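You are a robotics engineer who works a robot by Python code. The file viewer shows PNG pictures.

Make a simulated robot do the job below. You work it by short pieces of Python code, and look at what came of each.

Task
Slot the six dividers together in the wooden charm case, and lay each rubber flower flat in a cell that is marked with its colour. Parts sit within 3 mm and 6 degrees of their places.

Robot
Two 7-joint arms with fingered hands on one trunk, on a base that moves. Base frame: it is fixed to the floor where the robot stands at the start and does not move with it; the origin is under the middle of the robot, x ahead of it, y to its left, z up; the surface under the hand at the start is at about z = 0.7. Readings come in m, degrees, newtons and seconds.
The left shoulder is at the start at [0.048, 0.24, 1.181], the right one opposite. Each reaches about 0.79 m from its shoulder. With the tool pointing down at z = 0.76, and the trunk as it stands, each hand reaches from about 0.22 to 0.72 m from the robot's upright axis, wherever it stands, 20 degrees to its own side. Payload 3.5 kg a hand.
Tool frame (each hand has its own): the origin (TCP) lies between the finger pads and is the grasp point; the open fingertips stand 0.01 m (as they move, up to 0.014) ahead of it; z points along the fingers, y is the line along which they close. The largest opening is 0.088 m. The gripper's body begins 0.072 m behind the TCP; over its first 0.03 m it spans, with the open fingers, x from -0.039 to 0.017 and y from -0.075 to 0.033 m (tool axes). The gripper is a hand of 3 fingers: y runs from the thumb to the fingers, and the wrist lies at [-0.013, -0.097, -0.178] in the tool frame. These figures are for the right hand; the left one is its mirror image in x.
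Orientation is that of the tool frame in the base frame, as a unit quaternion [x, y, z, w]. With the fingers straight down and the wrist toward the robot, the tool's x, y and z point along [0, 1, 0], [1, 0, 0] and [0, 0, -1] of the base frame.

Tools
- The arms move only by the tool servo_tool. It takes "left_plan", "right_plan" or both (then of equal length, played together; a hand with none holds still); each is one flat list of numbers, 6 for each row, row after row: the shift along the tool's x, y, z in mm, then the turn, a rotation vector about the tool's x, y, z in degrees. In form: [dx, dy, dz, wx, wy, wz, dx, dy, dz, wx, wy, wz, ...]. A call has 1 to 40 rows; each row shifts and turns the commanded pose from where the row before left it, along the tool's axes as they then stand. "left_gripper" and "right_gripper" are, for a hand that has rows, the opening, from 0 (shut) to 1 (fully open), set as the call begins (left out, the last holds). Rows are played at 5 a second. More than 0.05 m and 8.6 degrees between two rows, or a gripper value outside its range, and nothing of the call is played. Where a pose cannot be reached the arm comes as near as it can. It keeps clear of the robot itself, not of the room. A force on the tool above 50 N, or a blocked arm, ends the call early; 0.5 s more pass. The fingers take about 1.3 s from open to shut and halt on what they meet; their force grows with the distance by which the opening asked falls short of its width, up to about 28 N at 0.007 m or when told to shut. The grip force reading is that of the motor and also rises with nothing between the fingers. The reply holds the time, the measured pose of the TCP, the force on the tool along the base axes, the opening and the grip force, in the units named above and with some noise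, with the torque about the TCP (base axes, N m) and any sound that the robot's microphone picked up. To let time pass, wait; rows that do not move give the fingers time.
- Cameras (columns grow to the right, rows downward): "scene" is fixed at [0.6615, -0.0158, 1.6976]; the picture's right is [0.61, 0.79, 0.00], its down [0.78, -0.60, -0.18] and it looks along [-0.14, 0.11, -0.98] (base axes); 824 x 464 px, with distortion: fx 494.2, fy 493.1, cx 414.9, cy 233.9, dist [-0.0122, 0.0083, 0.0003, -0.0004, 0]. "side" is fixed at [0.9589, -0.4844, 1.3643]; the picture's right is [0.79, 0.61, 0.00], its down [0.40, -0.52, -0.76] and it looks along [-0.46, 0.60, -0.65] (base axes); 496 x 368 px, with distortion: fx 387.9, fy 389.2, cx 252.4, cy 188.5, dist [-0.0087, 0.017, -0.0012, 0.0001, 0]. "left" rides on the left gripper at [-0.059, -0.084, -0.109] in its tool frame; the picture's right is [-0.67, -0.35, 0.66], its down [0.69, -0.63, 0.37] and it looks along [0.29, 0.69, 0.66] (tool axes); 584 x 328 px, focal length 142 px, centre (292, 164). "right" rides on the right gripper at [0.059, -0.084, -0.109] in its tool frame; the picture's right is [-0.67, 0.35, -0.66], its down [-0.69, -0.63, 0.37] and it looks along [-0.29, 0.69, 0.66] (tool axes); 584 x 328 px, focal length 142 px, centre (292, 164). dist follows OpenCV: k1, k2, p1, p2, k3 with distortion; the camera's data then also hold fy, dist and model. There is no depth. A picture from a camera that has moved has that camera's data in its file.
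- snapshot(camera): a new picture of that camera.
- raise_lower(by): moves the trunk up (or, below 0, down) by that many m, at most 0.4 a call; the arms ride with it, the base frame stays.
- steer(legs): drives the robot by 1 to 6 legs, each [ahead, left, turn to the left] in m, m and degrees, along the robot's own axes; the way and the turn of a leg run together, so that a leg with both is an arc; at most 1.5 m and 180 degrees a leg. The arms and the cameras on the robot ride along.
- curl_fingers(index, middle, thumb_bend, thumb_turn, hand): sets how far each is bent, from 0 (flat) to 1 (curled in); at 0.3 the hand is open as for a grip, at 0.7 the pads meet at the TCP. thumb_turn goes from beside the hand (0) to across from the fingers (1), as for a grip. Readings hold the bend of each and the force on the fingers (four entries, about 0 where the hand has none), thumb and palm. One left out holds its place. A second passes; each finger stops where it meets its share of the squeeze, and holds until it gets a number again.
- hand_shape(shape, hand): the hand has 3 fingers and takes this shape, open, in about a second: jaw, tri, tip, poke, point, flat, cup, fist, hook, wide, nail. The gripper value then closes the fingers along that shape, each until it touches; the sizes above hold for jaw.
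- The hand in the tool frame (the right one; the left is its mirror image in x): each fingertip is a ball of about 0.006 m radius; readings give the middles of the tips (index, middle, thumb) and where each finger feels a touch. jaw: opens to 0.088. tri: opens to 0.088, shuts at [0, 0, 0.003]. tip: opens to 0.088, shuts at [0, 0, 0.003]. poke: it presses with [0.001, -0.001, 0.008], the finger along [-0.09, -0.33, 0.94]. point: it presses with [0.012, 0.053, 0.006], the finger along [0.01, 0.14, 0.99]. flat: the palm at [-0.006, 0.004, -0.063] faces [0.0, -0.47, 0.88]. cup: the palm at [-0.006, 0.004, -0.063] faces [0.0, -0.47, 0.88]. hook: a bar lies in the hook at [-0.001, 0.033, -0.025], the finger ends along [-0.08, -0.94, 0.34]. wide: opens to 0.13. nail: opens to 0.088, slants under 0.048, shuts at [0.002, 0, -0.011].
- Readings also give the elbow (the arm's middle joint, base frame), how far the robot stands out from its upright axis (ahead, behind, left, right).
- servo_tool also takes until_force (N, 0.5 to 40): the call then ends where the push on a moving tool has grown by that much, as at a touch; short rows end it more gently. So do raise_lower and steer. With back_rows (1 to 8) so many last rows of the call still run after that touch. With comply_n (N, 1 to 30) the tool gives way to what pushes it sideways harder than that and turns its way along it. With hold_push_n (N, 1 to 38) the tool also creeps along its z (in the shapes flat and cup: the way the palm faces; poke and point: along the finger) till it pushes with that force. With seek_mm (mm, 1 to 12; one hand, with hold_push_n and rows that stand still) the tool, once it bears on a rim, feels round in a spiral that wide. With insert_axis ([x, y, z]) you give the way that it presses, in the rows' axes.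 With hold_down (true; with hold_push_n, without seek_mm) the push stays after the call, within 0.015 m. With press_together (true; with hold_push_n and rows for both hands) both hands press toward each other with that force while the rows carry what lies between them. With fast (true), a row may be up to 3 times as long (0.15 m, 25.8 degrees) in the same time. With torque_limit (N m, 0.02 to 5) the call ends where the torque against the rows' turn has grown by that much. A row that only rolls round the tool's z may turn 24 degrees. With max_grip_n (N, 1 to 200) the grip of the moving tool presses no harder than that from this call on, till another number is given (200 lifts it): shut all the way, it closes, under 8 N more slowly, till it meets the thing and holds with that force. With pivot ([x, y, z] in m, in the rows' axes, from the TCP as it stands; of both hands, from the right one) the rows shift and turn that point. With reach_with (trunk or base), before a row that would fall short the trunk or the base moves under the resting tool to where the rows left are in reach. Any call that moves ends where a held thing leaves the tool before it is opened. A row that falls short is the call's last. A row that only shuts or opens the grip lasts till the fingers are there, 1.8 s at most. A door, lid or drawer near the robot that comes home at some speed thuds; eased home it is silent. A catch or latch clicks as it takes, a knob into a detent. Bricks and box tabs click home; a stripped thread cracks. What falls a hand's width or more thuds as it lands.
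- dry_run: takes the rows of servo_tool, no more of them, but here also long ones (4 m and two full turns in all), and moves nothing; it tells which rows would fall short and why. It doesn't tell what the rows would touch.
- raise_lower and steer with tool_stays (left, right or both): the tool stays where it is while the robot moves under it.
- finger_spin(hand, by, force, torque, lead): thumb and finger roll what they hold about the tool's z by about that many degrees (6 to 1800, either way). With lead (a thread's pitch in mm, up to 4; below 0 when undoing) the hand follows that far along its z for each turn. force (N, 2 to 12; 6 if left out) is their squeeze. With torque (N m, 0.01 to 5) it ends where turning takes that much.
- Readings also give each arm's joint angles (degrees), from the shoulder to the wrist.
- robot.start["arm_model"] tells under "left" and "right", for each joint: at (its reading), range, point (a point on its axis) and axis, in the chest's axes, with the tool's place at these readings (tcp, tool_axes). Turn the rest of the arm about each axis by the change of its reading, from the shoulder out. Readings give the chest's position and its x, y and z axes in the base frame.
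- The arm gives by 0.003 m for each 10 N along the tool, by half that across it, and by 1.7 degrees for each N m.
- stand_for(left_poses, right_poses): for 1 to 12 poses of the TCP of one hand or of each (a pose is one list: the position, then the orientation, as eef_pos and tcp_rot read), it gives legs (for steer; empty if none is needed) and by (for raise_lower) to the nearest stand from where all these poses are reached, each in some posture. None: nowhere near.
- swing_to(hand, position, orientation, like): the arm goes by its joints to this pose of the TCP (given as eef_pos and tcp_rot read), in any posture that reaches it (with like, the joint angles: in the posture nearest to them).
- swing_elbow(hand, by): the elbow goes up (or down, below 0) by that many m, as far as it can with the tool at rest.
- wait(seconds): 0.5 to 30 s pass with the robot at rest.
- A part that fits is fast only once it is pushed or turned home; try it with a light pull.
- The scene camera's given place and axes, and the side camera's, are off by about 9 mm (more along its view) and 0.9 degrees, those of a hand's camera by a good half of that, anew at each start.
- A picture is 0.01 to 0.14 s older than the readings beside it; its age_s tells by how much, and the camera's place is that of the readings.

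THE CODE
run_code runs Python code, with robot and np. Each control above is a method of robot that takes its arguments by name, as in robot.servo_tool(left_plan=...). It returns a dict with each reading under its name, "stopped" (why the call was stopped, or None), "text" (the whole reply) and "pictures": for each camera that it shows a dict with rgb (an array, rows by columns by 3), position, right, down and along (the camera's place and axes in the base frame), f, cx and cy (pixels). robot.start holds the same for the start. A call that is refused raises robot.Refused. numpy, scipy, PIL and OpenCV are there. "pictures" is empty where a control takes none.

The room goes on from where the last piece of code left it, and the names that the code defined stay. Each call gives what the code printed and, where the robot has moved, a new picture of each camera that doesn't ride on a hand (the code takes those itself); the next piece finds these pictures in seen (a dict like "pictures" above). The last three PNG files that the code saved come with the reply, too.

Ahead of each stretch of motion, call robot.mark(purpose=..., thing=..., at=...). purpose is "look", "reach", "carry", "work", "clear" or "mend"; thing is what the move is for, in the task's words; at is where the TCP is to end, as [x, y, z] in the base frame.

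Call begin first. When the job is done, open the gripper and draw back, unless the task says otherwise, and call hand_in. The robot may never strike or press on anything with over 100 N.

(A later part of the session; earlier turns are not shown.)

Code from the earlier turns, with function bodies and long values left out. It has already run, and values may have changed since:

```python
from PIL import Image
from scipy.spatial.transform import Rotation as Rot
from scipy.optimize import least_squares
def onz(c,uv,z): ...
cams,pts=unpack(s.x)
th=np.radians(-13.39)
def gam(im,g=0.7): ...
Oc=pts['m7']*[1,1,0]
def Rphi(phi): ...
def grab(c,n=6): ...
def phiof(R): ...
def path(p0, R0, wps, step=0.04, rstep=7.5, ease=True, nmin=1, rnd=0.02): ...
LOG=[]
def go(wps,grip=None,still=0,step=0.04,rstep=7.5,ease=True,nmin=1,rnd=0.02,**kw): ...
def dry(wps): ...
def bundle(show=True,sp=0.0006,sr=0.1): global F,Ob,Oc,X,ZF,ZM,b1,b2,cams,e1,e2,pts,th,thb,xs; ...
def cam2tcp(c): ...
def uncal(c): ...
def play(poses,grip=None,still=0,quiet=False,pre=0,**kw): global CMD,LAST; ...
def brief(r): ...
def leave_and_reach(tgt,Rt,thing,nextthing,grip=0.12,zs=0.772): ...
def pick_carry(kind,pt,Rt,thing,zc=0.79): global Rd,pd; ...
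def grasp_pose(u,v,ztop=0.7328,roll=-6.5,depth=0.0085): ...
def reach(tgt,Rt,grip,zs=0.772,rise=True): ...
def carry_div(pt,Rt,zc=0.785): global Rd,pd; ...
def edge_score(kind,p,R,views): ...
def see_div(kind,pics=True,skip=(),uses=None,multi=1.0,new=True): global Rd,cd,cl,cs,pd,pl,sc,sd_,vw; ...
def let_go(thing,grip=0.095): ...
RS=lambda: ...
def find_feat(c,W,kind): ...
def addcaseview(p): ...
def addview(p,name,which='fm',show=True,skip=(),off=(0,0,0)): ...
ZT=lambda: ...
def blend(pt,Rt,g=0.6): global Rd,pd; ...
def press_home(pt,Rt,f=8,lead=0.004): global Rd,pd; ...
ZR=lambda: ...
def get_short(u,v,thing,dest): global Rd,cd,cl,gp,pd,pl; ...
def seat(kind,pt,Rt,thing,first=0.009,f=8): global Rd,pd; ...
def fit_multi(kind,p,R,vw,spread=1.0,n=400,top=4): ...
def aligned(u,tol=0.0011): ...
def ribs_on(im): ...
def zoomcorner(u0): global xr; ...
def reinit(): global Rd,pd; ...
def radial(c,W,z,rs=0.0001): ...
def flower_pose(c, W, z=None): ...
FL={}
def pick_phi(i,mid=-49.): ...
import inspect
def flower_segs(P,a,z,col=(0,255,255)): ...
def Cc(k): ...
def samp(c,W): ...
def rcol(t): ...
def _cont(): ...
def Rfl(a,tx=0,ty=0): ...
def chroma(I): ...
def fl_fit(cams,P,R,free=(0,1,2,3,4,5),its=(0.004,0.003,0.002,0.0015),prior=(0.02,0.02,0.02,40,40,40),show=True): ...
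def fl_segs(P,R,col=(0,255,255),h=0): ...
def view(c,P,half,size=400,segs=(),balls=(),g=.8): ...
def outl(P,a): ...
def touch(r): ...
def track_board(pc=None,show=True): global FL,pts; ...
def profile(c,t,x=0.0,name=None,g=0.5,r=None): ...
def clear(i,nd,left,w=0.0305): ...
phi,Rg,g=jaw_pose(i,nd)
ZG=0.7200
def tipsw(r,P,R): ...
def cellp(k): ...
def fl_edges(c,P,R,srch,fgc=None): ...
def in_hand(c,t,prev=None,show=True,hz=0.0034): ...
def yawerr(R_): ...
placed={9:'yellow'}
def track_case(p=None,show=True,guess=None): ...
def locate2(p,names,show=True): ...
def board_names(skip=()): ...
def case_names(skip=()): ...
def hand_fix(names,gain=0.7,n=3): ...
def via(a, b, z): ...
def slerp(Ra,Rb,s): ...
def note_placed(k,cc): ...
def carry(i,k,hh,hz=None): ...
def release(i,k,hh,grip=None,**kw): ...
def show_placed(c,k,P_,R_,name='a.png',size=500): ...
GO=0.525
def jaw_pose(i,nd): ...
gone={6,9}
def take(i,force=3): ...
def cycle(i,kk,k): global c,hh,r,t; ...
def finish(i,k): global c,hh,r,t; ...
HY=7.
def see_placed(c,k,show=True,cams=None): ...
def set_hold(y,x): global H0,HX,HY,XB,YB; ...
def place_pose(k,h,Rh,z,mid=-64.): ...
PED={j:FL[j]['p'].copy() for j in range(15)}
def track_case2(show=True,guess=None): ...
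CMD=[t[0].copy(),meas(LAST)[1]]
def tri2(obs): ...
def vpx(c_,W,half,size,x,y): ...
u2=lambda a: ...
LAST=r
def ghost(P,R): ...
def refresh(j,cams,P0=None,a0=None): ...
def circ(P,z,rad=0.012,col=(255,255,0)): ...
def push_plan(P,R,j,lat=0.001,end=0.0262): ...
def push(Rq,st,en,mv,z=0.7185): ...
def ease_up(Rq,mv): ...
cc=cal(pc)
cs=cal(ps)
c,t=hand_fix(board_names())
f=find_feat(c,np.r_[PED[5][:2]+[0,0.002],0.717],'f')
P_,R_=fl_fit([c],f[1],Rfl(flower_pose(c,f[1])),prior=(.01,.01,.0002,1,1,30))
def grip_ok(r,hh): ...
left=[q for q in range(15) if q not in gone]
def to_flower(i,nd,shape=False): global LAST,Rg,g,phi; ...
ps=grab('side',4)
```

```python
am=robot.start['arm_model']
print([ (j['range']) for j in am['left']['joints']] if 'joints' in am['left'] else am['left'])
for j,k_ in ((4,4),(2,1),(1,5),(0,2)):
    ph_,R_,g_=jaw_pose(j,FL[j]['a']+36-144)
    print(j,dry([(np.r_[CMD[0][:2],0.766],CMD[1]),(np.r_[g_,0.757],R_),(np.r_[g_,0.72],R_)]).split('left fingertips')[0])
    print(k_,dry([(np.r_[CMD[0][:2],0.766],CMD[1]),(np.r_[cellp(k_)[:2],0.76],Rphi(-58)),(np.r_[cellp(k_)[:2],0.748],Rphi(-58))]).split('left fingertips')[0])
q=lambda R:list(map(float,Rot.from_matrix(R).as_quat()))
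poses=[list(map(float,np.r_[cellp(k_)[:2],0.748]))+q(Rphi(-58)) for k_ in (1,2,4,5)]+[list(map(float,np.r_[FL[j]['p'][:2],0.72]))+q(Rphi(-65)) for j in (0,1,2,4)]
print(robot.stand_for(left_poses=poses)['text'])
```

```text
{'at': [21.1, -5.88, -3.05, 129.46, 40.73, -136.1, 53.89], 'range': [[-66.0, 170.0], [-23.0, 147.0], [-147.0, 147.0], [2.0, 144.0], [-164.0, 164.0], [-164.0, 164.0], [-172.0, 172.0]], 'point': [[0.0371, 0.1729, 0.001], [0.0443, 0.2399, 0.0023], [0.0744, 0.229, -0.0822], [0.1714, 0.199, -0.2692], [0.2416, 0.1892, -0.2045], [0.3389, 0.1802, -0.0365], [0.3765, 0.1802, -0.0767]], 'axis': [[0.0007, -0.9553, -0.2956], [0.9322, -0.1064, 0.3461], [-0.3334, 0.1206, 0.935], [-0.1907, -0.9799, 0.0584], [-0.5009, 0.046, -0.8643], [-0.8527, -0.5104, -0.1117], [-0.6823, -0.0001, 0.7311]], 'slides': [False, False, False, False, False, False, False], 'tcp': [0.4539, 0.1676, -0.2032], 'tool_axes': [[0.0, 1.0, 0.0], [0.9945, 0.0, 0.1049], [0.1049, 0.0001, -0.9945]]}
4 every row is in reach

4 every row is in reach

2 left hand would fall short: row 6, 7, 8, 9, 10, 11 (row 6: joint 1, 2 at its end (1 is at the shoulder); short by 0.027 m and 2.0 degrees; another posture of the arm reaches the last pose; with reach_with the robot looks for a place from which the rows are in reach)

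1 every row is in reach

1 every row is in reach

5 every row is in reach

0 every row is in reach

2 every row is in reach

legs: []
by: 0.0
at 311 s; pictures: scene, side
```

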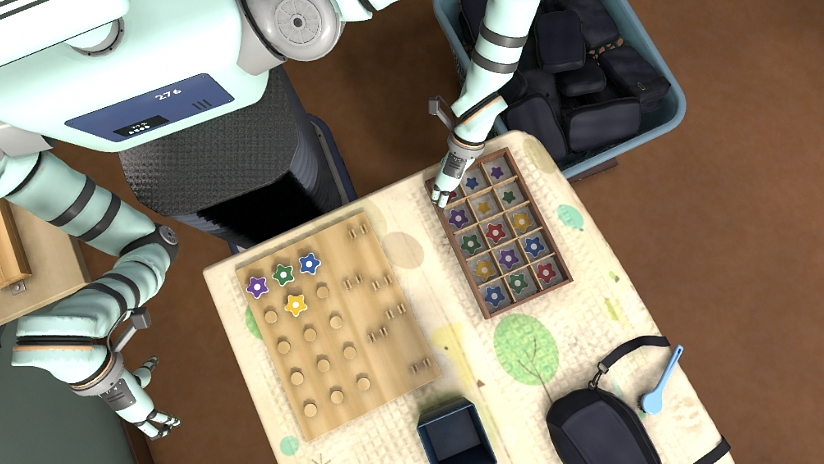

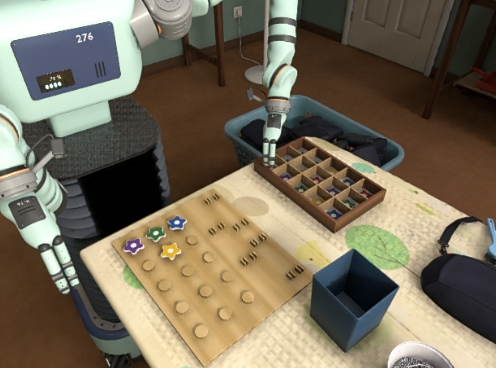

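```python
A=am['left']; q0=np.radians(A['at']); PT=np.array(A['point']); AX=np.array(A['axis']); RG=np.radians(A['range'])
def fk(q,ch,CA):
    R=np.eye(3); T=np.zeros(3); el=None
    for j in range(7):
        if j==3: el=R@PT[3]+T
        Rj=Rot.from_rotvec(AX[j]/np.linalg.norm(AX[j])*(q[j]-q0[j])).as_matrix(); T=R@(PT[j]-Rj@PT[j])+T; R=R@Rj
    return ch+CA@(R@np.array(A['tcp'])+T),CA@R@np.array(A['tool_axes']).T,ch+CA@el
ch=np.array(LAST['chest position']); CA=np.array(LAST['chest axes']).T
p_,R_,el=fk(np.radians(LAST['left_joint angles']),ch,CA); print(p_,phiof(R_),el)
def ik(p,R,ez_,ch,qs):
    def rs(q):
        a,B,e=fk(q,ch,CA); return np.r_[(a-p)*1000,Rot.from_matrix(B@R.T).as_rotvec()*300,(e[2]-ez_)*300]
    so=least_squares(rs,np.clip(qs,RG[:,0]+.01,RG[:,1]-.01),bounds=(RG[:,0],RG[:,1]),max_nfev=40); return so.x,np.abs(so.fun[:6]).max(),fk(so.x,ch,CA)[2]
qs=np.radians([31.3,28.7,-46.9,119.1,45.9,-86.4,47.9])
for nm,dch in (('now',np.zeros(3)),('up',np.array([0,0,0.085])),('back',np.r_[-0.08*u2(-16),0])):
    for k_ in (1,2,4):
        o=[]
        for e_ in (0.88,0.98,1.08):
            q_,er,el=ik(np.r_[cellp(k_)[:2],0.748],Rphi(-58),e_+dch[2],ch+dch,qs); o.append('%s e%.1f z%.2f'%(np.round(np.degrees(q_)).astype(int),er,el[2]))
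        print(nm,k_,' | '.join(o))
```

```text
[0.4879 0.1963 0.7549] -57.74391993705947 [0.3441 0.3972 1.1762]
now 1 [-16  37  33 115 106 -97 -24] e0.0 z0.88 | [-29  59  22 115 109 -65 -33] e0.0 z0.98 | [-39  81  14 114 120 -36 -48] e0.0 z1.08
now 2 [ -13   38   39  104  112 -104  -29] e0.0 z0.88 | [-27  59  26 103 118 -71 -42] e0.0 z0.98 | [-39  81  16 103 136 -44 -62] e0.0 z1.08
now 4 [ -7  42  27 108 104 -95 -22] e0.0 z0.88 | [-16  65  13 107 109 -62 -30] e0.0 z0.98 | [-20  88  -2 107 125 -35 -47] e0.0 z1.08
up 1 [-17  38  21 103  99 -79 -40] e0.0 z0.97 | [-23  64   1 103 108 -45 -49] e0.0 z1.07 | [  -6   92  -38  104  164  -15 -101] e0.2 z1.16
up 2 [-13  39  27  92 106 -86 -47] e0.0 z0.96 | [-22  64   5  92 122 -52 -61] e0.0 z1.06 | [-13  89 -28  93 164 -29 -97] e0.9 z1.15
up 4 [ -7  43  15  96  98 -76 -38] e0.0 z0.96 | [ -9  69 -10  96 111 -43 -47] e0.0 z1.06 | [ 20  91 -61  98 164 -17 -94] e0.7 z1.16
back 1 [ -3  43  24 105 103 -94 -21] e0.0 z0.88 | [-11  67   9 104 109 -62 -29] e0.0 z0.98 | [-10  90 -12 104 126 -34 -47] e0.0 z1.08
back 2 [   1   43   31   94  108 -102  -27] e0.0 z0.88 | [-10  67  12  93 118 -68 -39] e0.0 z0.98 | [-11  90 -11  93 143 -42 -62] e0.0 z1.08
back 4 [  8  45  19  95 101 -94 -21] e0.0 z0.88 | [  4  70  -3  95 111 -62 -29] e0.0 z0.98 | [ 21  91 -41  96 134 -35 -49] e0.0 z1.08
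at 311 s; pictures: none, as the robot has not moved
```

```python
qn=np.radians(LAST['left_joint angles']); pn,Rn,_=fk(qn,ch,CA)
def jac(q):
    p,R,e=fk(q,ch,CA); J=np.zeros((6,7))
    for j in range(7):
        d=np.zeros(7); d[j]=1e-5; p2,R2,_=fk(q+d,ch,CA); J[:,j]=np.r_[(p2-p),Rot.from_matrix(R2@R.T).as_rotvec()*0.2]/1e-5
    return J,p,R,e
for sg in (1,-1):
    q_=qn.copy(); prev=None
    for it in range(121):
        J,p,R,e=jac(q_); U,S,Vt=np.linalg.svd(J); n=Vt[-1]
        if prev is None: n=n*sg*np.sign(n[2])
        elif n@prev<0: n=-n
        prev=n
        if it%10==0: print(sg,np.round(np.degrees(q_)).astype(int),np.round(e,3),'smin %.3f'%S[-1])
        q_=q_+0.05*n+np.linalg.pinv(J)@np.r_[pn-p,Rot.from_matrix(Rn@R.T).as_rotvec()*0.2]
        if (q_<RG[:,0]).any() or (q_>RG[:,1]).any(): print('limit',np.round(np.degrees(q_))); break
```

```text
1 [  60  112 -106  129   44    4   20] [0.344 0.397 1.176] smin 0.005
1 [ 41 112 -87 129  52   4  13] [0.346 0.396 1.177] smin 0.006
1 [ 22 112 -67 129  58   5   8] [0.347 0.395 1.178] smin 0.006
1 [  2 112 -48 128  63   6   4] [0.349 0.393 1.18 ] smin 0.007
1 [-17 113 -28 127  68   7  -1] [0.353 0.39  1.183] smin 0.009
1 [-36 118 -12 126  77  13  -9] [0.369 0.377 1.193] smin 0.017
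1 [-47 132 -10 125  83  30 -18] [0.418 0.328 1.215] smin 0.036
limit [-53. 148. -13. 125.  84.  50. -21.]
-1 [  60  112 -106  129   44    4   20] [0.344 0.397 1.176] smin 0.005
-1 [  77  112 -124  128   33    3   29] [0.342 0.398 1.175] smin 0.005
-1 [  92  113 -139  128   19    3   42] [0.34  0.399 1.174] smin 0.006
limit [ 101.  113. -147.  127.    5.    3.   56.]
at 311 s; pictures: none, as the robot has not moved
```

```python
def sim(q,wps,ch,W=np.ones(7),bias=0.0,qr=q0):
    p,R,_=fk(q,ch,CA); smin=9
    for P,RR in path(p,R,wps,step=0.012,rstep=2.5,ease=False):
        J,p,R,e=jac2(q,ch); Jw=J/W; Pi=np.linalg.solve(Jw@Jw.T+1e-6*np.eye(6),Jw).T/W[:,None]
        dq=Pi@np.r_[P-p,Rot.from_matrix(RR@R.T).as_rotvec()*0.2]; N=np.eye(7)-Pi@J
        q=np.clip(q+dq+bias*N@(qr-q),RG[:,0],RG[:,1]); smin=min(smin,np.linalg.svd(J)[1][-1])
    return q,fk(q,ch,CA)[2],smin
def jac2(q,ch):
    R=np.eye(3); T=np.zeros(3); ax=[];pt=[]
    for j in range(7):
        ax.append(CA@R@AX[j]); pt.append(ch+CA@(R@PT[j]+T))
        Rj=Rot.from_rotvec(AX[j]/np.linalg.norm(AX[j])*(q[j]-q0[j])).as_matrix(); T=R@(PT[j]-Rj@PT[j])+T; R=R@Rj
    p=ch+CA@(R@np.array(A['tcp'])+T); ax=np.array(ax); pt=np.array(pt)
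    return np.vstack([np.cross(ax,p-pt).T,0.2*ax.T]),p,CA@R@np.array(A['tool_axes']).T,pt[3]
for bias in (0,0.01,0.03):
    for k_,ph_,z_ in ((9,-67,.757),(0,-58,.753)):
        q_,el,sm=sim(qs,[(np.r_[0.495,-0.168,0.77],Rphi(-58.7)),(np.r_[cellp(k_)[:2],z_],Rphi(ph_))],ch,bias=bias); print(bias,k_,np.round(np.degrees(q_)).astype(int),np.round(el,3),round(sm,3))
for nm,dch in (('up',np.array([0,0,0.085])),('back',np.r_[-0.08*u2(-16),0]),('both',np.r_[-0.07*u2(-16),0.04]),('left',np.r_[-0.06*u2(-16)+0.08*u2(74),0.04])):
    qa,er,_=ik(np.r_[0.495,-0.168,0.77],Rphi(-60),0.86+dch[2],ch+dch,qs)
    for k_ in (1,2):
        q_,el,sm=sim(qa,[(np.r_[cellp(k_)[:2],0.75],Rphi(-58))],ch+dch,bias=0.01); print(nm,k_,np.round(np.degrees(qa)).astype(int),np.round(np.degrees(q_)).astype(int),np.round(el,3),round(sm,3))
```

```text
0 9 [ 17  67 -11  94 111 -68 -28] [0.374 0.368 0.966] 0.073
0 0 [-37  85   9 124  99 -28 -27] [0.261 0.431 1.09 ] 0.032
0.01 9 [ 16  53   3  94 105 -86 -23] [0.362 0.338 0.911] 0.076
0.01 0 [-28  59  17 125  97 -62 -20] [0.196 0.407 0.974] 0.065
0.03 9 [  19   36   18   94   99 -109  -18] [0.36  0.277 0.857] 0.076
0.03 0 [-17  35  27 125  99 -94 -16] [0.177 0.333 0.874] 0.069
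up 1 [ 37  34 -57 113  42 -73  50] [ 40  98 -95 106  38  19  15] [0.377 0.396 1.196] 0.01
up 2 [ 37  34 -57 113  42 -73  50] [  47   98 -106   94   26   32   21] [0.383 0.393 1.198] 0.007
back 1 [ 42  25 -37 108  59 -91  40] [ -5  49  20 105 104 -86 -22] [0.186 0.387 0.904] 0.083
back 2 [ 42  25 -37 108  59 -91  40] [ -3  50  26  94 110 -93 -30] [0.197 0.386 0.904] 0.083
both 1 [ 41  28 -43 106  54 -81  39] [-10  59   8 101 105 -65 -33] [0.195 0.411 0.983] 0.066
both 2 [ 41  28 -43 106  54 -81  39] [ -8  57  15  91 112 -74 -41] [0.199 0.405 0.974] 0.068
left 1 [ 47  18 -50  99  48 -83  48] [-10  67  -5 115  89 -48 -16] [0.241 0.498 1.013] 0.056
left 2 [ 47  18 -50  99  48 -83  48] [-14  64   4 107 102 -55 -31] [0.224 0.497 1.007] 0.059
at 311 s; pictures: none, as the robot has not moved
```

```python
for b in (0,0.08,0.11):
    dch=np.r_[-b*u2(-16),0]
    for j,ph_,k_ in ((5,-77,0),(2,-40,1),(0,-67,2),(1,-74,5),(4,-64,4)):
        qa,er,_=ik(np.r_[FL[j]['p'][:2],0.77],Rphi(ph_),{-77:0.92,-40:0.85}.get(ph_,0.87)+b*0.2,ch+dch,qs)
        q_,el,sm=sim(qa,[(np.r_[cellp(k_)[:2],0.75],Rphi(-58))],ch+dch,bias=0.0); print(b,k_,np.round(np.degrees(qa)).astype(int),np.round(np.degrees(q_)).astype(int),np.round(el,3),round(sm,3))
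b=0.10; dch=np.r_[-b*u2(-16),0]
ph_,R_,g_=jaw_pose(4,FL[4]['a']+36-144)
qa,er,el=ik(np.r_[g_,0.79],R_,0.88,ch+dch,qs); print(np.round(np.degrees(qa)),el)
q1,_,_=sim(qn,[(pn+[0,0,0.035],Rn)],ch); print(np.round(np.degrees(q1)))
for s in np.linspace(0,1,9):
    p_,R2,e_=fk(q1+(qa-q1)*s,ch+dch,CA); print(np.round(p_,3),np.round(R2[:,2],2),np.round(e_,2))
```

```text
0 0 [ 41  50 -47 126  70 -73  30] [  4 111 -48 126  32   4  35] [0.349 0.396 1.173] 0.003
0 1 [  29   37  -52  141   45 -111   85] [-66 105  24 112  -5  17  63] [0.322 0.407 1.167] 0.008
0 2 [ 46  28 -61 127  52 -96  66] [  55  113 -105  106    5   31   43] [0.341 0.398 1.178] 0.002
0 5 [ 38  37 -53 132  58 -90  48] [-21  91  -3  96 145 -40 -65] [0.305 0.423 1.092] 0.022
0 4 [ 40  33 -48 123  58 -91  51] [-21  87   0 107 123 -37 -45] [0.295 0.424 1.075] 0.034
0.08 0 [ 50  47 -48 109  78 -69  18] [  0  93 -23 114 106 -26 -26] [0.264 0.434 1.087] 0.033
0.08 1 [  36   36  -45  127   50 -101   75] [ -9  92 -14 105 129 -32 -49] [0.25  0.438 1.09 ] 0.027
0.08 2 [ 51  27 -54 113  58 -87  52] [-12  89  -8  94 141 -43 -60] [0.24  0.441 1.076] 0.033
0.08 5 [ 44  35 -48 118  65 -83  37] [  5  76  -7  84 126 -61 -44] [0.264 0.422 1.008] 0.059
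0.08 4 [ 47  31 -43 107  63 -84  39] [  4  73  -6  95 113 -58 -31] [0.259 0.419 0.994] 0.064
0.11 0 [ 53  45 -49 101  82 -67  13] [  8  88 -25 110 106 -34 -23] [0.246 0.436 1.061] 0.042
0.11 1 [ 39  35 -43 122  52 -98  71] [ -1  84 -13 100 121 -43 -39] [0.227 0.442 1.049] 0.043
0.11 2 [ 52  26 -52 107  60 -84  47] [ -2  83  -9  89 132 -52 -50] [0.222 0.442 1.042] 0.047
0.11 5 [ 47  34 -46 112  68 -81  32] [ 14  72  -9  78 123 -66 -41] [0.259 0.414 0.99 ] 0.066
0.11 4 [ 50  29 -42 100  65 -81  34] [ 12  69  -8  89 111 -64 -29] [0.252 0.41  0.974] 0.07
[ 47.  26. -37. 105.  65. -90.  36.] [0.3652 0.1764 0.88  ]
[ 37. 119. -79. 133.  13.   6.  55.]
[0.391 0.224 0.79 ] [-0.01 -0.01 -1.  ] [0.23 0.42 1.21]
[0.44  0.183 0.769] [ 0.09 -0.   -1.  ] [0.27 0.42 1.16]
[0.48  0.136 0.755] [ 0.17 -0.   -0.99] [0.3  0.42 1.11]
[0.511 0.084 0.749] [ 0.22 -0.   -0.98] [0.32 0.4  1.06]
[0.531 0.03  0.749] [ 0.23 -0.   -0.97] [0.34 0.37 1.01]
[ 0.538 -0.023  0.753] [ 0.21  0.   -0.98] [0.36 0.33 0.97]
[ 0.534 -0.075  0.761] [ 0.16  0.   -0.99] [0.37 0.28 0.93]
[ 0.518 -0.126  0.774] [ 0.09 -0.   -1.  ] [0.37 0.23 0.9 ]
[ 0.492 -0.172  0.79 ] [ 0.  0. -1.] [0.37 0.18 0.88]
at 311 s; pictures: none, as the robot has not moved
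```

```python
i=4; ph_,R_,g_=jaw_pose(4,FL[4]['a']+36-144)
robot.mark(purpose='clear',thing='red flower',at=list(map(float,np.r_[CMD[0][:2],0.808])))
print(dry([(np.r_[CMD[0][:2],0.808],CMD[1])]).split('left fingertips')[0])
r=go([(np.r_[CMD[0][:2],0.808],CMD[1])],step=0.015); print(r['left_joint angles'])
robot.mark(purpose='reach',thing='yellow flower',at=list(map(float,np.r_[g_,ZG])))
r=robot.steer(legs=[[-0.11,0,0]]); LAST=r; print(r['stopped'],r['robot x, y, heading'],r['left_eef_pos'],r['left_joint angles'],r['chest position'])
ch=np.array(r['chest position']); CA=np.array(r['chest axes']).T; q1=np.radians(r['left_joint angles'])
qa,er,el=ik(np.r_[g_,0.80],R_,0.885,ch,qs); print(np.round(np.degrees(qa)),er,el)
print([tuple(np.round(fk(q1+(qa-q1)*s,ch,CA)[0],3).tolist()) for s in np.linspace(0,1,9)])
```

```text
every row is in reach

t 312.5 stop  | p [0.4904 0.196  0.8073] phi -57.84 m-c [ 1.7  0.2 -0.7] [-0.33  0.74 -0.31] | F [-0.2, 0.4, 0.2] w 0.045 g 0.0 ff [0.1, 0.0, 0.0, 0.1, 0.0, 0.1] elbz 1.2267
   >> stops so far: 1
[32.8, 122.4, -73.1, 134.4, 9.1, 8.1, 59.6]
None [-0.0041, -0.0558, -15.6] [0.3871, 0.2265, 0.8065] [32.6, 122.3, -73.0, 134.3, 9.2, 8.1, 59.7] [0.0305, -0.0624, 1.0976]
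[ 49.  26. -36. 104.  67. -91.  36.] 1.5103650519858706e-13 [0.3634 0.1739 0.885 ]
[(0.385, 0.227, 0.809), (0.438, 0.189, 0.789), (0.483, 0.144, 0.775), (0.518, 0.095, 0.768), (0.54, 0.043, 0.766), (0.548, -0.011, 0.768), (0.543, -0.066, 0.774), (0.523, -0.12, 0.784), (0.492, -0.172, 0.8)]
at 314 s; pictures: scene, side
```

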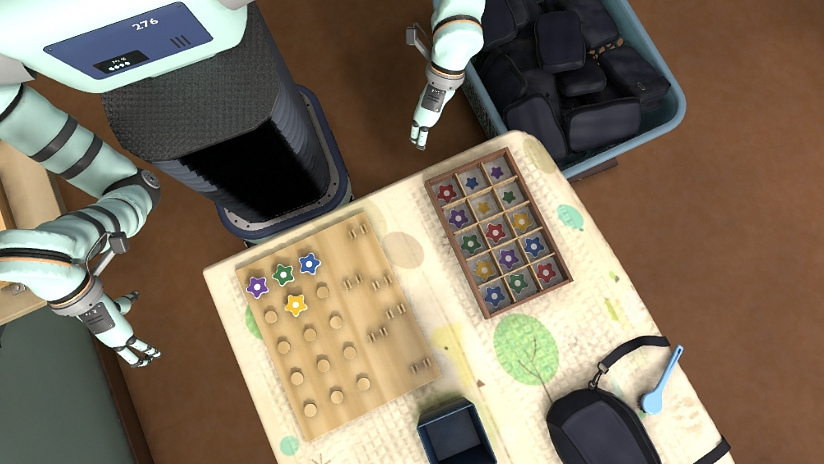

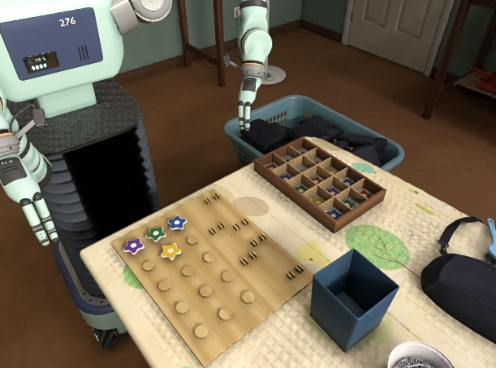

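```python
cc=track_case2(); 
for k_ in sorted(placed): see_placed(cc,k_)
refresh(5,[cc],P0=FL[5]['p']) if False else None
r=robot.swing_to(hand='left',position=list(map(float,np.r_[g_,0.80])),orientation=q(R_),like=list(map(float,np.degrees(qa)))); LAST=r
CMD=[np.r_[g_,0.80],R_.copy()]; brief(r); print(r['left_joint angles'])
c,t=hand_fix(board_names())
```

```text
case 14 shift [-0.01 -0.02] 0.011 rms mm 0.07
  cell 0 off [ 0.3 -0.2  6. ] yaw 0.9 tilt 0.5 n 110
  cell 0 off [ 0.3 -0.2  6. ] yaw 0.9 tilt 0.5 n 110
  cell 3 off [ 0.8 -0.2  6. ] yaw -2.3 tilt 4.1 n 92
  cell 6 off [0.9 0.8 6. ] yaw 2.4 tilt 2.9 n 99
  cell 7 off [-0.  -1.1  5.9] yaw -3.8 tilt 2.7 n 111
  cell 8 off [ 0.5 -0.3  6. ] yaw 3.0 tilt 1.7 n 103
  cell 9 off [2.3 4.  6. ] yaw -6.7 tilt 2.9 n 105
  cell 10 off [0.7 0.2 6. ] yaw 0.6 tilt 1.7 n 106
  cell 11 off [-0.9  0.1  6. ] yaw 2.9 tilt 2.4 n 92
  cell 12 off [-0.2  0.2  6.1] yaw 0.8 tilt 1.2 n 101
  cell 13 off [-5.2 -4.3  6. ] yaw -1.9 tilt 2.4 n 95
  cell 14 off [-1.6 -1.3  6. ] yaw 1.5 tilt 1.4 n 104
t 316.9 stop  | p [ 0.4919 -0.1741  0.7995] phi -63.65 m-c [-0.3 -1.6 -0.5] [0.22 0.05 0.12] | F [-0.3, 1.0, -0.3] w 0.0456 g 0.1 ff [0.0, 0.0, 0.1, 0.0, 0.0, 0.1] elbz 0.8956
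   >> stops so far: 1
[50.0, 27.6, -37.8, 104.7, 67.6, -90.3, 37.9]
  locate 4 [-0.2  0.3 -0.4] rms px 0.05  cam-CMD [-0.8 -0.1 -0. ] dphi 0.04 read-CMD [-0.3 -1.6 -0.5]
at 317 s; pictures: scene, side
```

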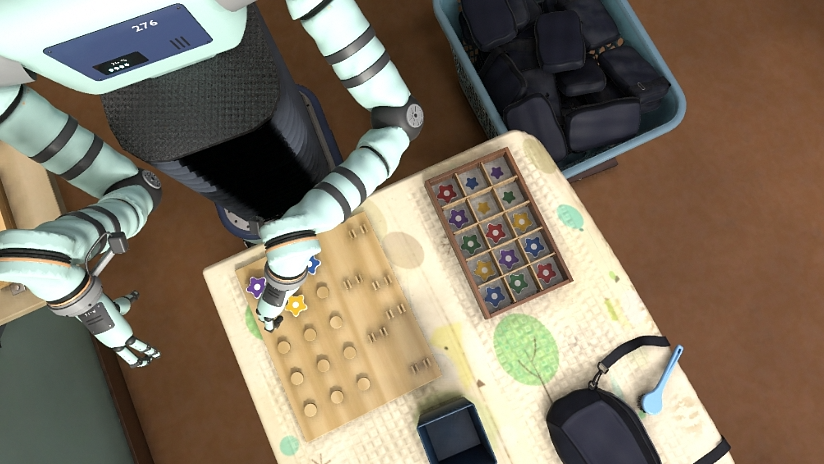

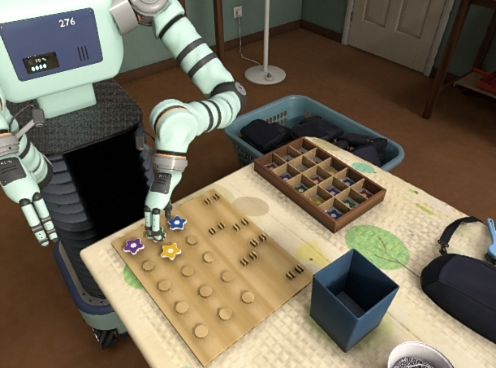

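```python
src=inspect.getsource(to_flower).replace("step=0.015,rnd=0.006,quiet=True,still=1","step=0.022,rnd=0.006,quiet=True"); exec(src)
cycle(4,-2,4); print(LAST['left_joint angles'])
```

```text
locate 4 [-0.1  0.4 -0.1] rms px 0.09  cam-CMD [ 0.5 -0.2  0.1] dphi 0.10 read-CMD [ 0.9 -1.5  0.6]
  target seen [-0.2  0.1 -0. ] da -0.8 w 0.0456 elbz 0.8697
tips [[-0.0044, 0.0284, 0.0038], [0.009, 0.0292, 0.0039], [0.0, -0.0306, 0.0033]] []
tips [[-0.0054, 0.0188, 0.0025], [0.0086, 0.0226, 0.0035], [-0.0009, -0.0241, 0.0026]] ['left_touch: [[-0.0037, 0.015, 0.003], [0.0103, 0.0172, 0.004], [0.0021, -0.0193, 0.0019]]']
  w 0.0329 [1.0, 1.8, 0.0, 0.0, 2.7, 0.1]
  locate 3 [-0.4  0.2  0.1] rms px 0.07  cam-CMD [-0.8  0.1  0.1] dphi 0.07 read-CMD [0.6 0.1 0.1]
  in hand [ 6.9 -1.1  3.3] rot [ 0.4  0.5 11.4] n 63
case 15 shift [-0.    0.01] -0.005 rms mm 0.07
tips [[-0.0054, 0.0188, 0.0025], [0.0093, 0.0211, 0.0035], [-0.001, -0.0253, 0.0025]] ['left_touch: [[-0.0043, 0.0137, 0.0021], [0.01, 0.0177, 0.0023], [0.0018, -0.0212, 0.003]]']
  locate 4 [ 1.1  0.2 -0. ] rms px 0.09  cam-CMD [ 2.3 -0.4  0.6] dphi -0.17 read-CMD [ 2.7 -0.9  0.8]
  in hand [ 7.7 -2.   3.3] rot [ 0.5 -1.6 11.6] n 55
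  locate 4 [ 0.  -1.1 -0.2] rms px 0.10  cam-CMD [-0.6  1.   0.8] dphi 0.01 read-CMD [-1.   1.6 -0.1]
  in hand [ 7.6 -2.   3.3] rot [ 0.2 -2.2 12. ] n 55
  flower-mark (case axes) [-1.3  0.3 43. ] yaw -2.2 phi -58.2 w 0.032 [0.5, 1.9, 0.0, 0.0, 2.6, 0.1]
tips [[-0.0053, 0.0288, 0.0029], [0.0097, 0.0285, 0.0032], [-0.0001, -0.03, 0.0026]] []
  locate 4 [ 0.1 -1.1 -0.2] rms px 0.10  cam-CMD [-0.7  1.   0.9] dphi 0.05 read-CMD [-1.   1.5  0. ]
  cell 4 off [-1.5  0.4  6. ] yaw -0.8 tilt 2.9 n 50
  drift in tool axes [ 0.1 -0.2] yaw 1.4
[9.5, 63.4, -0.2, 92.2, 107.7, -70.3, -25.5]
at 327 s; pictures: scene, side, a.png
```

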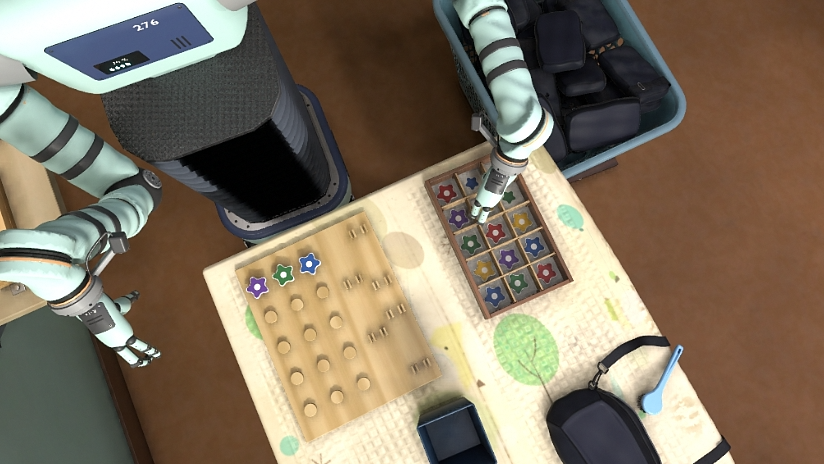

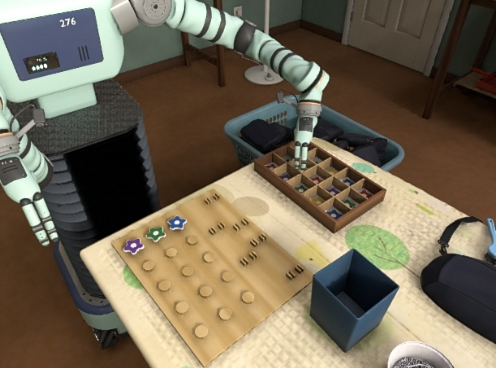

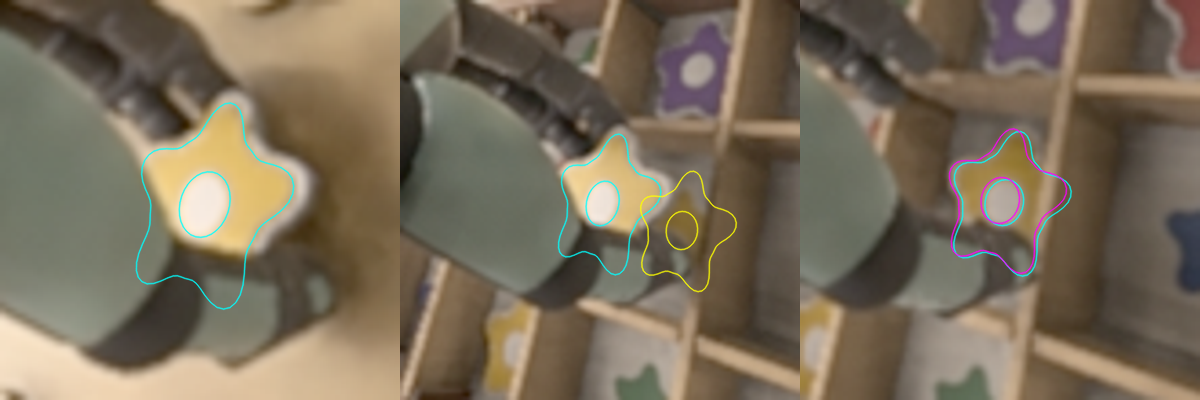

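```python
XB=0.0003
cycle(0,-2,2); print(LAST['left_joint angles'])
```

```text
locate 2 [-0.2  0.3 -0. ] rms px 0.03  cam-CMD [-0.4  0.7 -1.3] dphi 0.22 read-CMD [ 0.3  0.2 -1.8]
  target seen [-0.4  0.2 -0. ] da -0.6 w 0.0453 elbz 0.8515
tips [[-0.0053, 0.0288, 0.0029], [0.0097, 0.0285, 0.0032], [-0.0001, -0.03, 0.0026]] []
tips [[-0.0048, 0.0208, 0.0025], [0.0094, 0.0233, 0.0032], [-0.0002, -0.0245, 0.0024]] ['left_touch: [[-0.0045, 0.0153, 0.0039], [0.0109, 0.0173, 0.0026], [0.002, -0.0188, 0.0029]]']
  w 0.0322 [1.1, 1.5, 0.1, 0.0, 2.5, 0.0]
  locate 1 [-0.2  0.  -0.1] rms px 0.00  cam-CMD [-0.8  0.1 -0.6] dphi 0.20 read-CMD [-0.   0.3 -0.2]
  in hand [ 7.4 -0.6  2.8] rot [-1.  -3.6 13. ] n 53
case 14 shift [ 0.   -0.02] 0.007 rms mm 0.06
  cell 4 off [-1.5  0.1  6. ] yaw -1.0 tilt 4.0 n 102
tips [[-0.0048, 0.0208, 0.0025], [0.0094, 0.0233, 0.0032], [-0.0002, -0.0245, 0.0024]] ['left_touch: [[-0.0031, 0.015, 0.0033], [0.0101, 0.018, 0.0036], [0.0027, -0.0183, 0.0029]]']
  locate 1 [ 0.4  1.  -0.5] rms px 0.03  cam-CMD [-1.2  0.2  1.7] dphi 0.02 read-CMD [-0.7  0.6  0.4]
  in hand [ 7.9 -1.   2.8] rot [ 0.1 -3.3 12.5] n 48
  locate 1 [ 0.1 -0.   0.1] rms px 0.00  cam-CMD [ 0.7  0.5 -0.4] dphi 0.06 read-CMD [ 0.4  0.5 -1.4]
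  in hand [ 7.9 -0.9  2.8] rot [-1.1 -3.8 12.6] n 47
  flower-mark (case axes) [ 0.4  0.4 42.4] yaw -1.8 phi -57.4 w 0.0315 [1.0, 1.4, 0.0, 0.1, 2.4, 0.0]
tips [[-0.0054, 0.0275, 0.0028], [0.0098, 0.0288, 0.0029], [0.0, -0.0302, 0.0028]] []
  locate 1 [ 0.1 -0.2  0.3] rms px 0.01  cam-CMD [0.5 0.7 0.1] dphi 0.19 read-CMD [ 0.1  0.9 -1.1]
  cell 2 off [1.  0.6 5.5] yaw -0.9 tilt 3.4 n 46
  drift in tool axes [0.6 0.2] yaw 0.9
[-4.8, 66.1, 9.9, 92.0, 116.0, -69.5, -35.9]
at 339 s; pictures: scene, side, a.png
```

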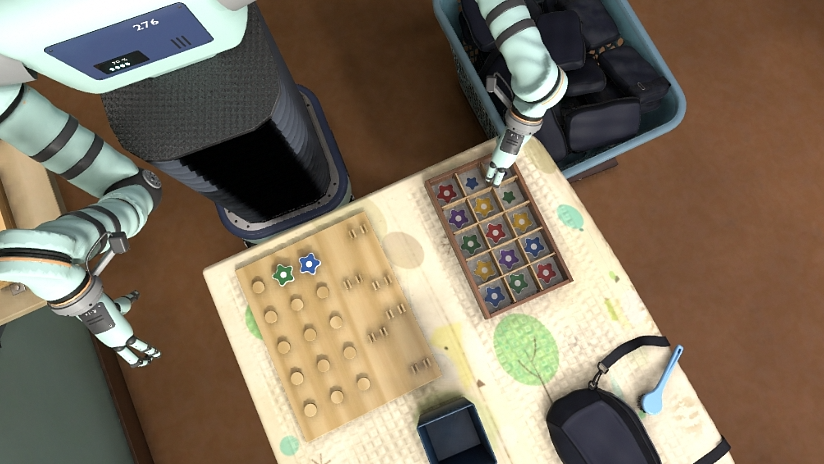

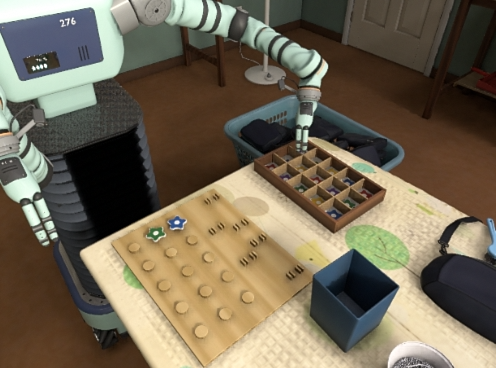

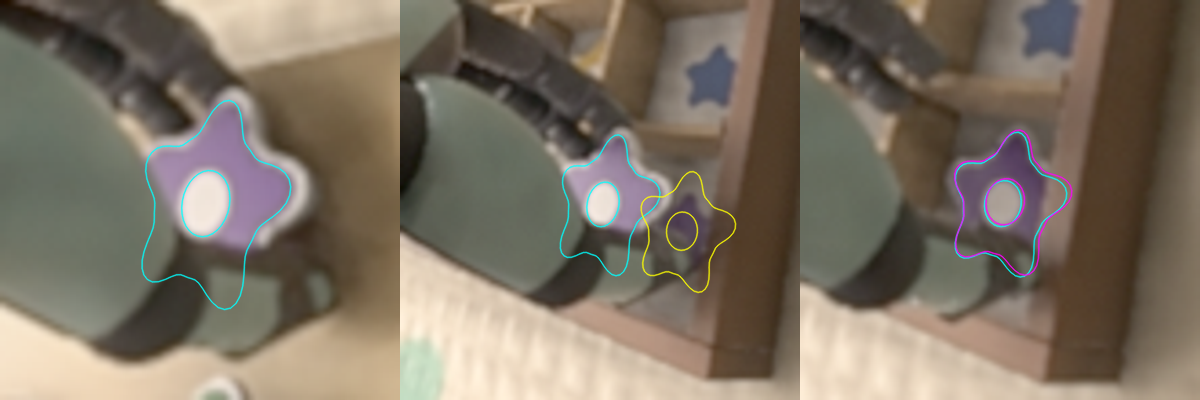

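```python
cycle(2,-2,1); print(LAST['left_joint angles'])
```

```text
locate 2 [-1.2  0.5 -0.2] rms px 0.03  cam-CMD [-1.1 -0.2 -2.4] dphi 0.21 read-CMD [-0.2 -0.8 -2.9]
  target seen [-0.6 -0.1 -0. ] da -0.5 w 0.0458 elbz 0.8319
tips [[-0.0048, 0.0288, 0.003], [0.0098, 0.0288, 0.0029], [0.0, -0.0302, 0.0028]] []
tips [[-0.0053, 0.0205, 0.0038], [0.0088, 0.0244, 0.0037], [-0.0002, -0.0235, 0.0028]] ['left_touch: [[-0.004, 0.0154, 0.0028], [0.0091, 0.019, 0.004], [0.0029, -0.0189, 0.0028]]']
  w 0.0327 [1.0, 1.5, 0.0, 0.0, 2.3, 0.1]
  locate 1 [-0.7  0.7 -1.2] rms px 0.02  cam-CMD [ 0.3 -0.8 -0.6] dphi 0.28 read-CMD [ 1.7 -1.4 -0.4]
  in hand [5.1 0.2 2.9] rot [-0.7 -4.8 14.3] n 57
case 14 shift [-0.01  0.02] -0.005 rms mm 0.04
  cell 2 off [ 1.  -0.2  6. ] yaw 2.3 tilt 2.7 n 91
tips [[-0.0051, 0.0202, 0.003], [0.0088, 0.0219, 0.0035], [0.0008, -0.0222, 0.0016]] ['left_touch: [[-0.0033, 0.0148, 0.0035], [0.0105, 0.0173, 0.0027], [0.0031, -0.0179, 0.0025]]']
  locate 2 [ 0.1 -0.6  0. ] rms px 0.03  cam-CMD [ 0.7 -0.6  0.9] dphi 0.05 read-CMD [0.3 0.3 0.3]
  in hand [10.2 -1.3  2.8] rot [-0.4 -5.9 11.5] n 38
  locate 2 [ 0.   0.7 -0.9] rms px 0.06  cam-CMD [-0.3  0.5  0.3] dphi 0.16 read-CMD [-0.7  0.1 -0.2]
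  in hand [10.3 -1.1  2.9] rot [-2.3 -6.1 10.2] n 37
  flower-mark (case axes) [-0.5  0.2 43. ] yaw -0.2 phi -58.4 w 0.0322 [0.6, 1.9, 0.0, 0.0, 2.7, 0.0]
tips [[-0.005, 0.0289, 0.0041], [0.0082, 0.0291, 0.0033], [-0.0007, -0.0294, 0.0016]] []
  locate 2 [ 0.1  0.7 -1. ] rms px 0.04  cam-CMD [-0.2  0.6  0.6] dphi 0.18 read-CMD [-0.7  0.1  0.2]
  cell 1 off [-2.  -4.2  5.6] yaw -0.4 tilt 12.6 n 36
  drift in tool axes [-4.1  2.1] yaw -0.1
[-5.5, 65.8, 6.5, 103.2, 107.2, -64.7, -26.0]
at 349 s; pictures: scene, side, a.png
```

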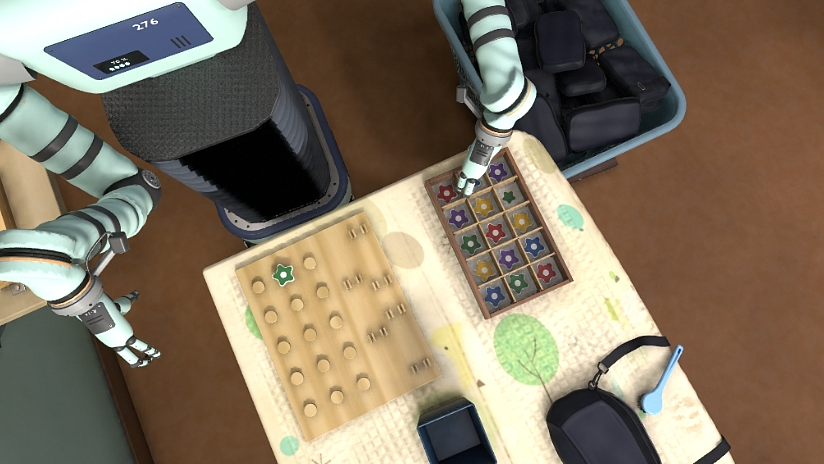

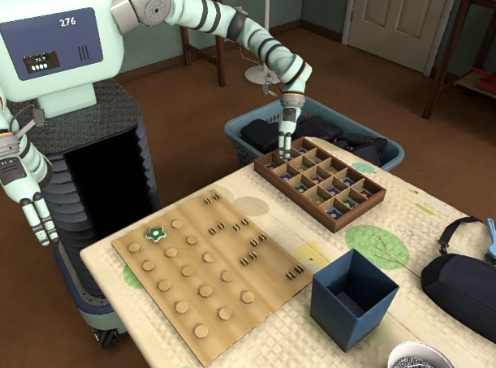

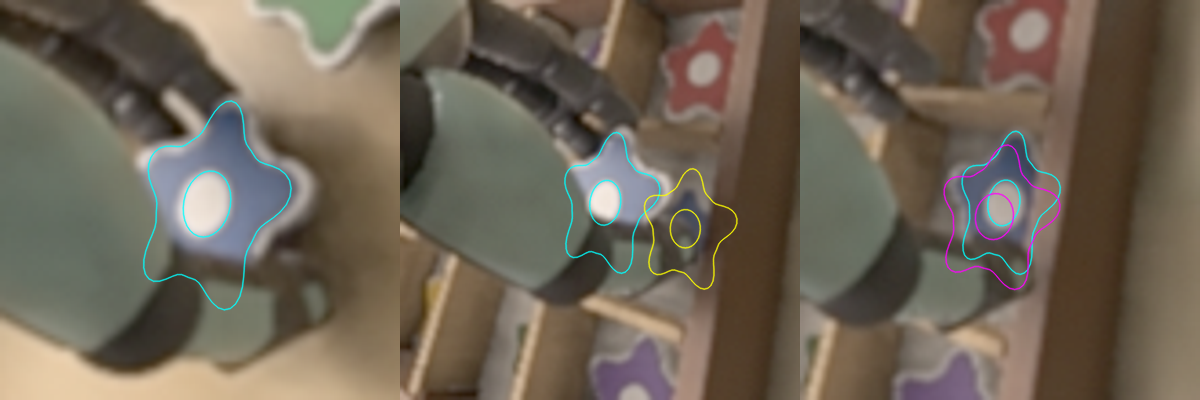

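```python
pts.pop('fc1',None)
i=1; k=5
c,t,P_,da=to_flower(i,FL[i]['a']+36-144)
if np.linalg.norm((P_-pts['f%d'%i])[:2])<0.002 and abs(da)<5:
    r,c,t,hh=take(i); Image.fromarray(view(c,hh[2],0.04,400,fl_segs(hh[2],hh[3]),g=0.6)).save('b.png')
    if grip_ok(r,hh):
        gone.add(i); cc=track_case2(); r,c,t,hh=carry(i,k,hh)
        Image.fromarray(np.hstack([view(c,hh[2],0.05,500,g=0.6),view(c,hh[2],0.05,500,fl_segs(hh[2],hh[3])+fl_segs(np.r_[hh[2][:2],ZM],hh[3],(255,255,0)),g=0.6)])).save('a.png')
    else: print('CHECK grip')
```

```text
locate 1 [-0.1  1.4 -0.5] rms px 0.02  cam-CMD [-1.1 -0.7 -0.2] dphi 0.23 read-CMD [ 0.6 -1.1 -0.6]
  target seen [-0.4  0.5 -0. ] da -0.4 w 0.0451 elbz 0.8584
tips [[-0.005, 0.0289, 0.0041], [0.0082, 0.0291, 0.0033], [-0.0007, -0.0294, 0.0016]] []
tips [[-0.0056, 0.023, 0.0027], [0.0095, 0.0247, 0.0035], [-0.0008, -0.0257, 0.0027]] ['left_touch: [[-0.0041, 0.0169, 0.0029], [0.0103, 0.0185, 0.0034], [0.0018, -0.02, 0.0029]]']
  w 0.034 [1.5, 1.7, 0.0, 0.1, 2.8, 0.1]
  no landmarks
  cam-CMD [ 1.1 -0.7 -0.6] dphi 0.30 read-CMD [ 2.5  0.9 -1.5]
  in hand [4.  0.6 2.9] rot [-0.5 -1.9  8.7] n 74
case 14 shift [ 0. -0.] 0.006 rms mm 0.03
  cell 1 off [-2.3 -3.5  6.1] yaw 3.5 tilt 1.8 n 83
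tips [[-0.0056, 0.023, 0.0027], [0.0095, 0.0247, 0.0035], [-0.0011, -0.0255, 0.0031]] ['left_touch: [[-0.0044, 0.0168, 0.0034], [0.0104, 0.0185, 0.0028], [0.0027, -0.0208, 0.0032]]']
  locate 4 [ 0.3 -1.1 -0.3] rms px 0.10  cam-CMD [ 2.2  0.6 -0.6] dphi -0.28 read-CMD [ 1.7  1.  -0.5]
  in hand [4.  0.4 2.9] rot [-1.2 -2.5  8.6] n 62
  locate 3 [ 1.  -1.2  0.4] rms px 0.10  cam-CMD [-0.5  0.6  0. ] dphi -0.00 read-CMD [-0.1  1.2 -0.4]
  in hand [4.  0.4 2.9] rot [-0.8 -2.9  9.4] n 64
  flower-mark (case axes) [-0.8  0.2 42.7] yaw -2.6 phi -61.3 w 0.0326 [1.4, 1.1, 0.0, 0.0, 2.2, 0.0]
at 358 s; pictures: scene, side, b.png, a.png
```

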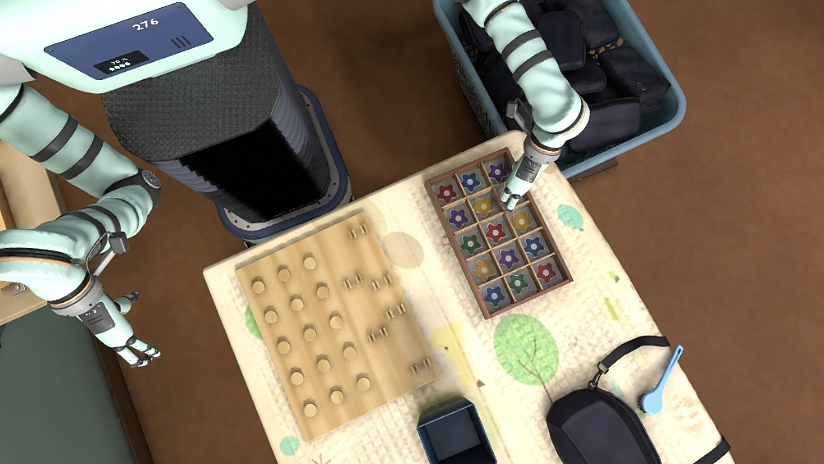

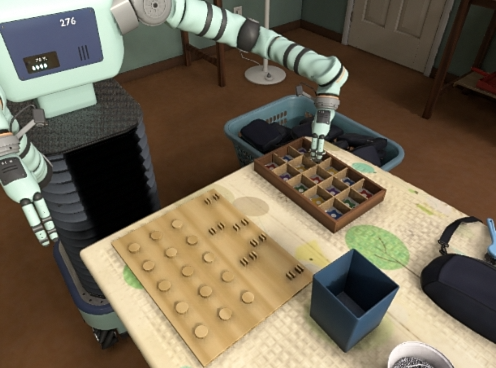

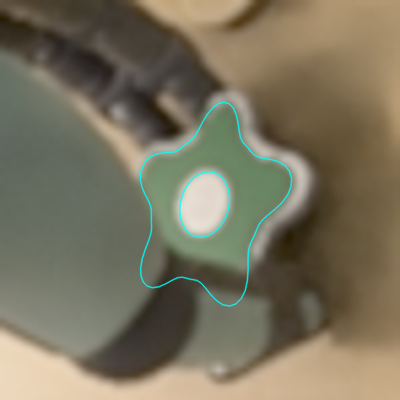

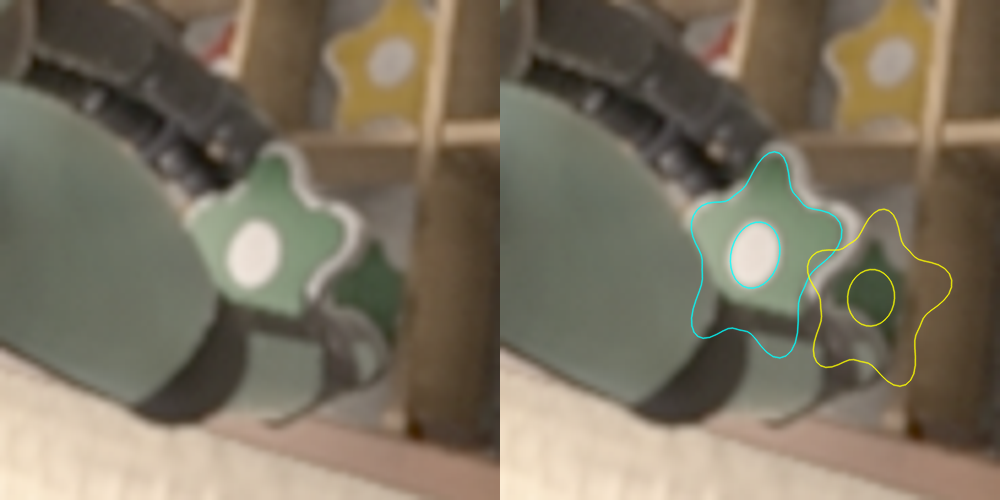

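```python
c,P_,R_=release(i,k,hh); show_placed(c,k,P_,R_)
print(Oc,np.degrees(th))
```

```text
tips [[-0.005, 0.0274, 0.0031], [0.0091, 0.0294, 0.0028], [0.0001, -0.0299, 0.0036]] []
  locate 3 [ 1.  -1.3  0.4] rms px 0.11  cam-CMD [-0.4  0.4  0.3] dphi -0.02 read-CMD [ 0.   1.1 -0.1]
  cell 5 off [-0.2  0.5  5.5] yaw -3.1 tilt 1.9 n 46
  drift in tool axes [0.8 0.4] yaw -0.5
[0.6204 0.2288 0.    ] -14.052901997794734
at 360 s; pictures: scene, side, a.png
```

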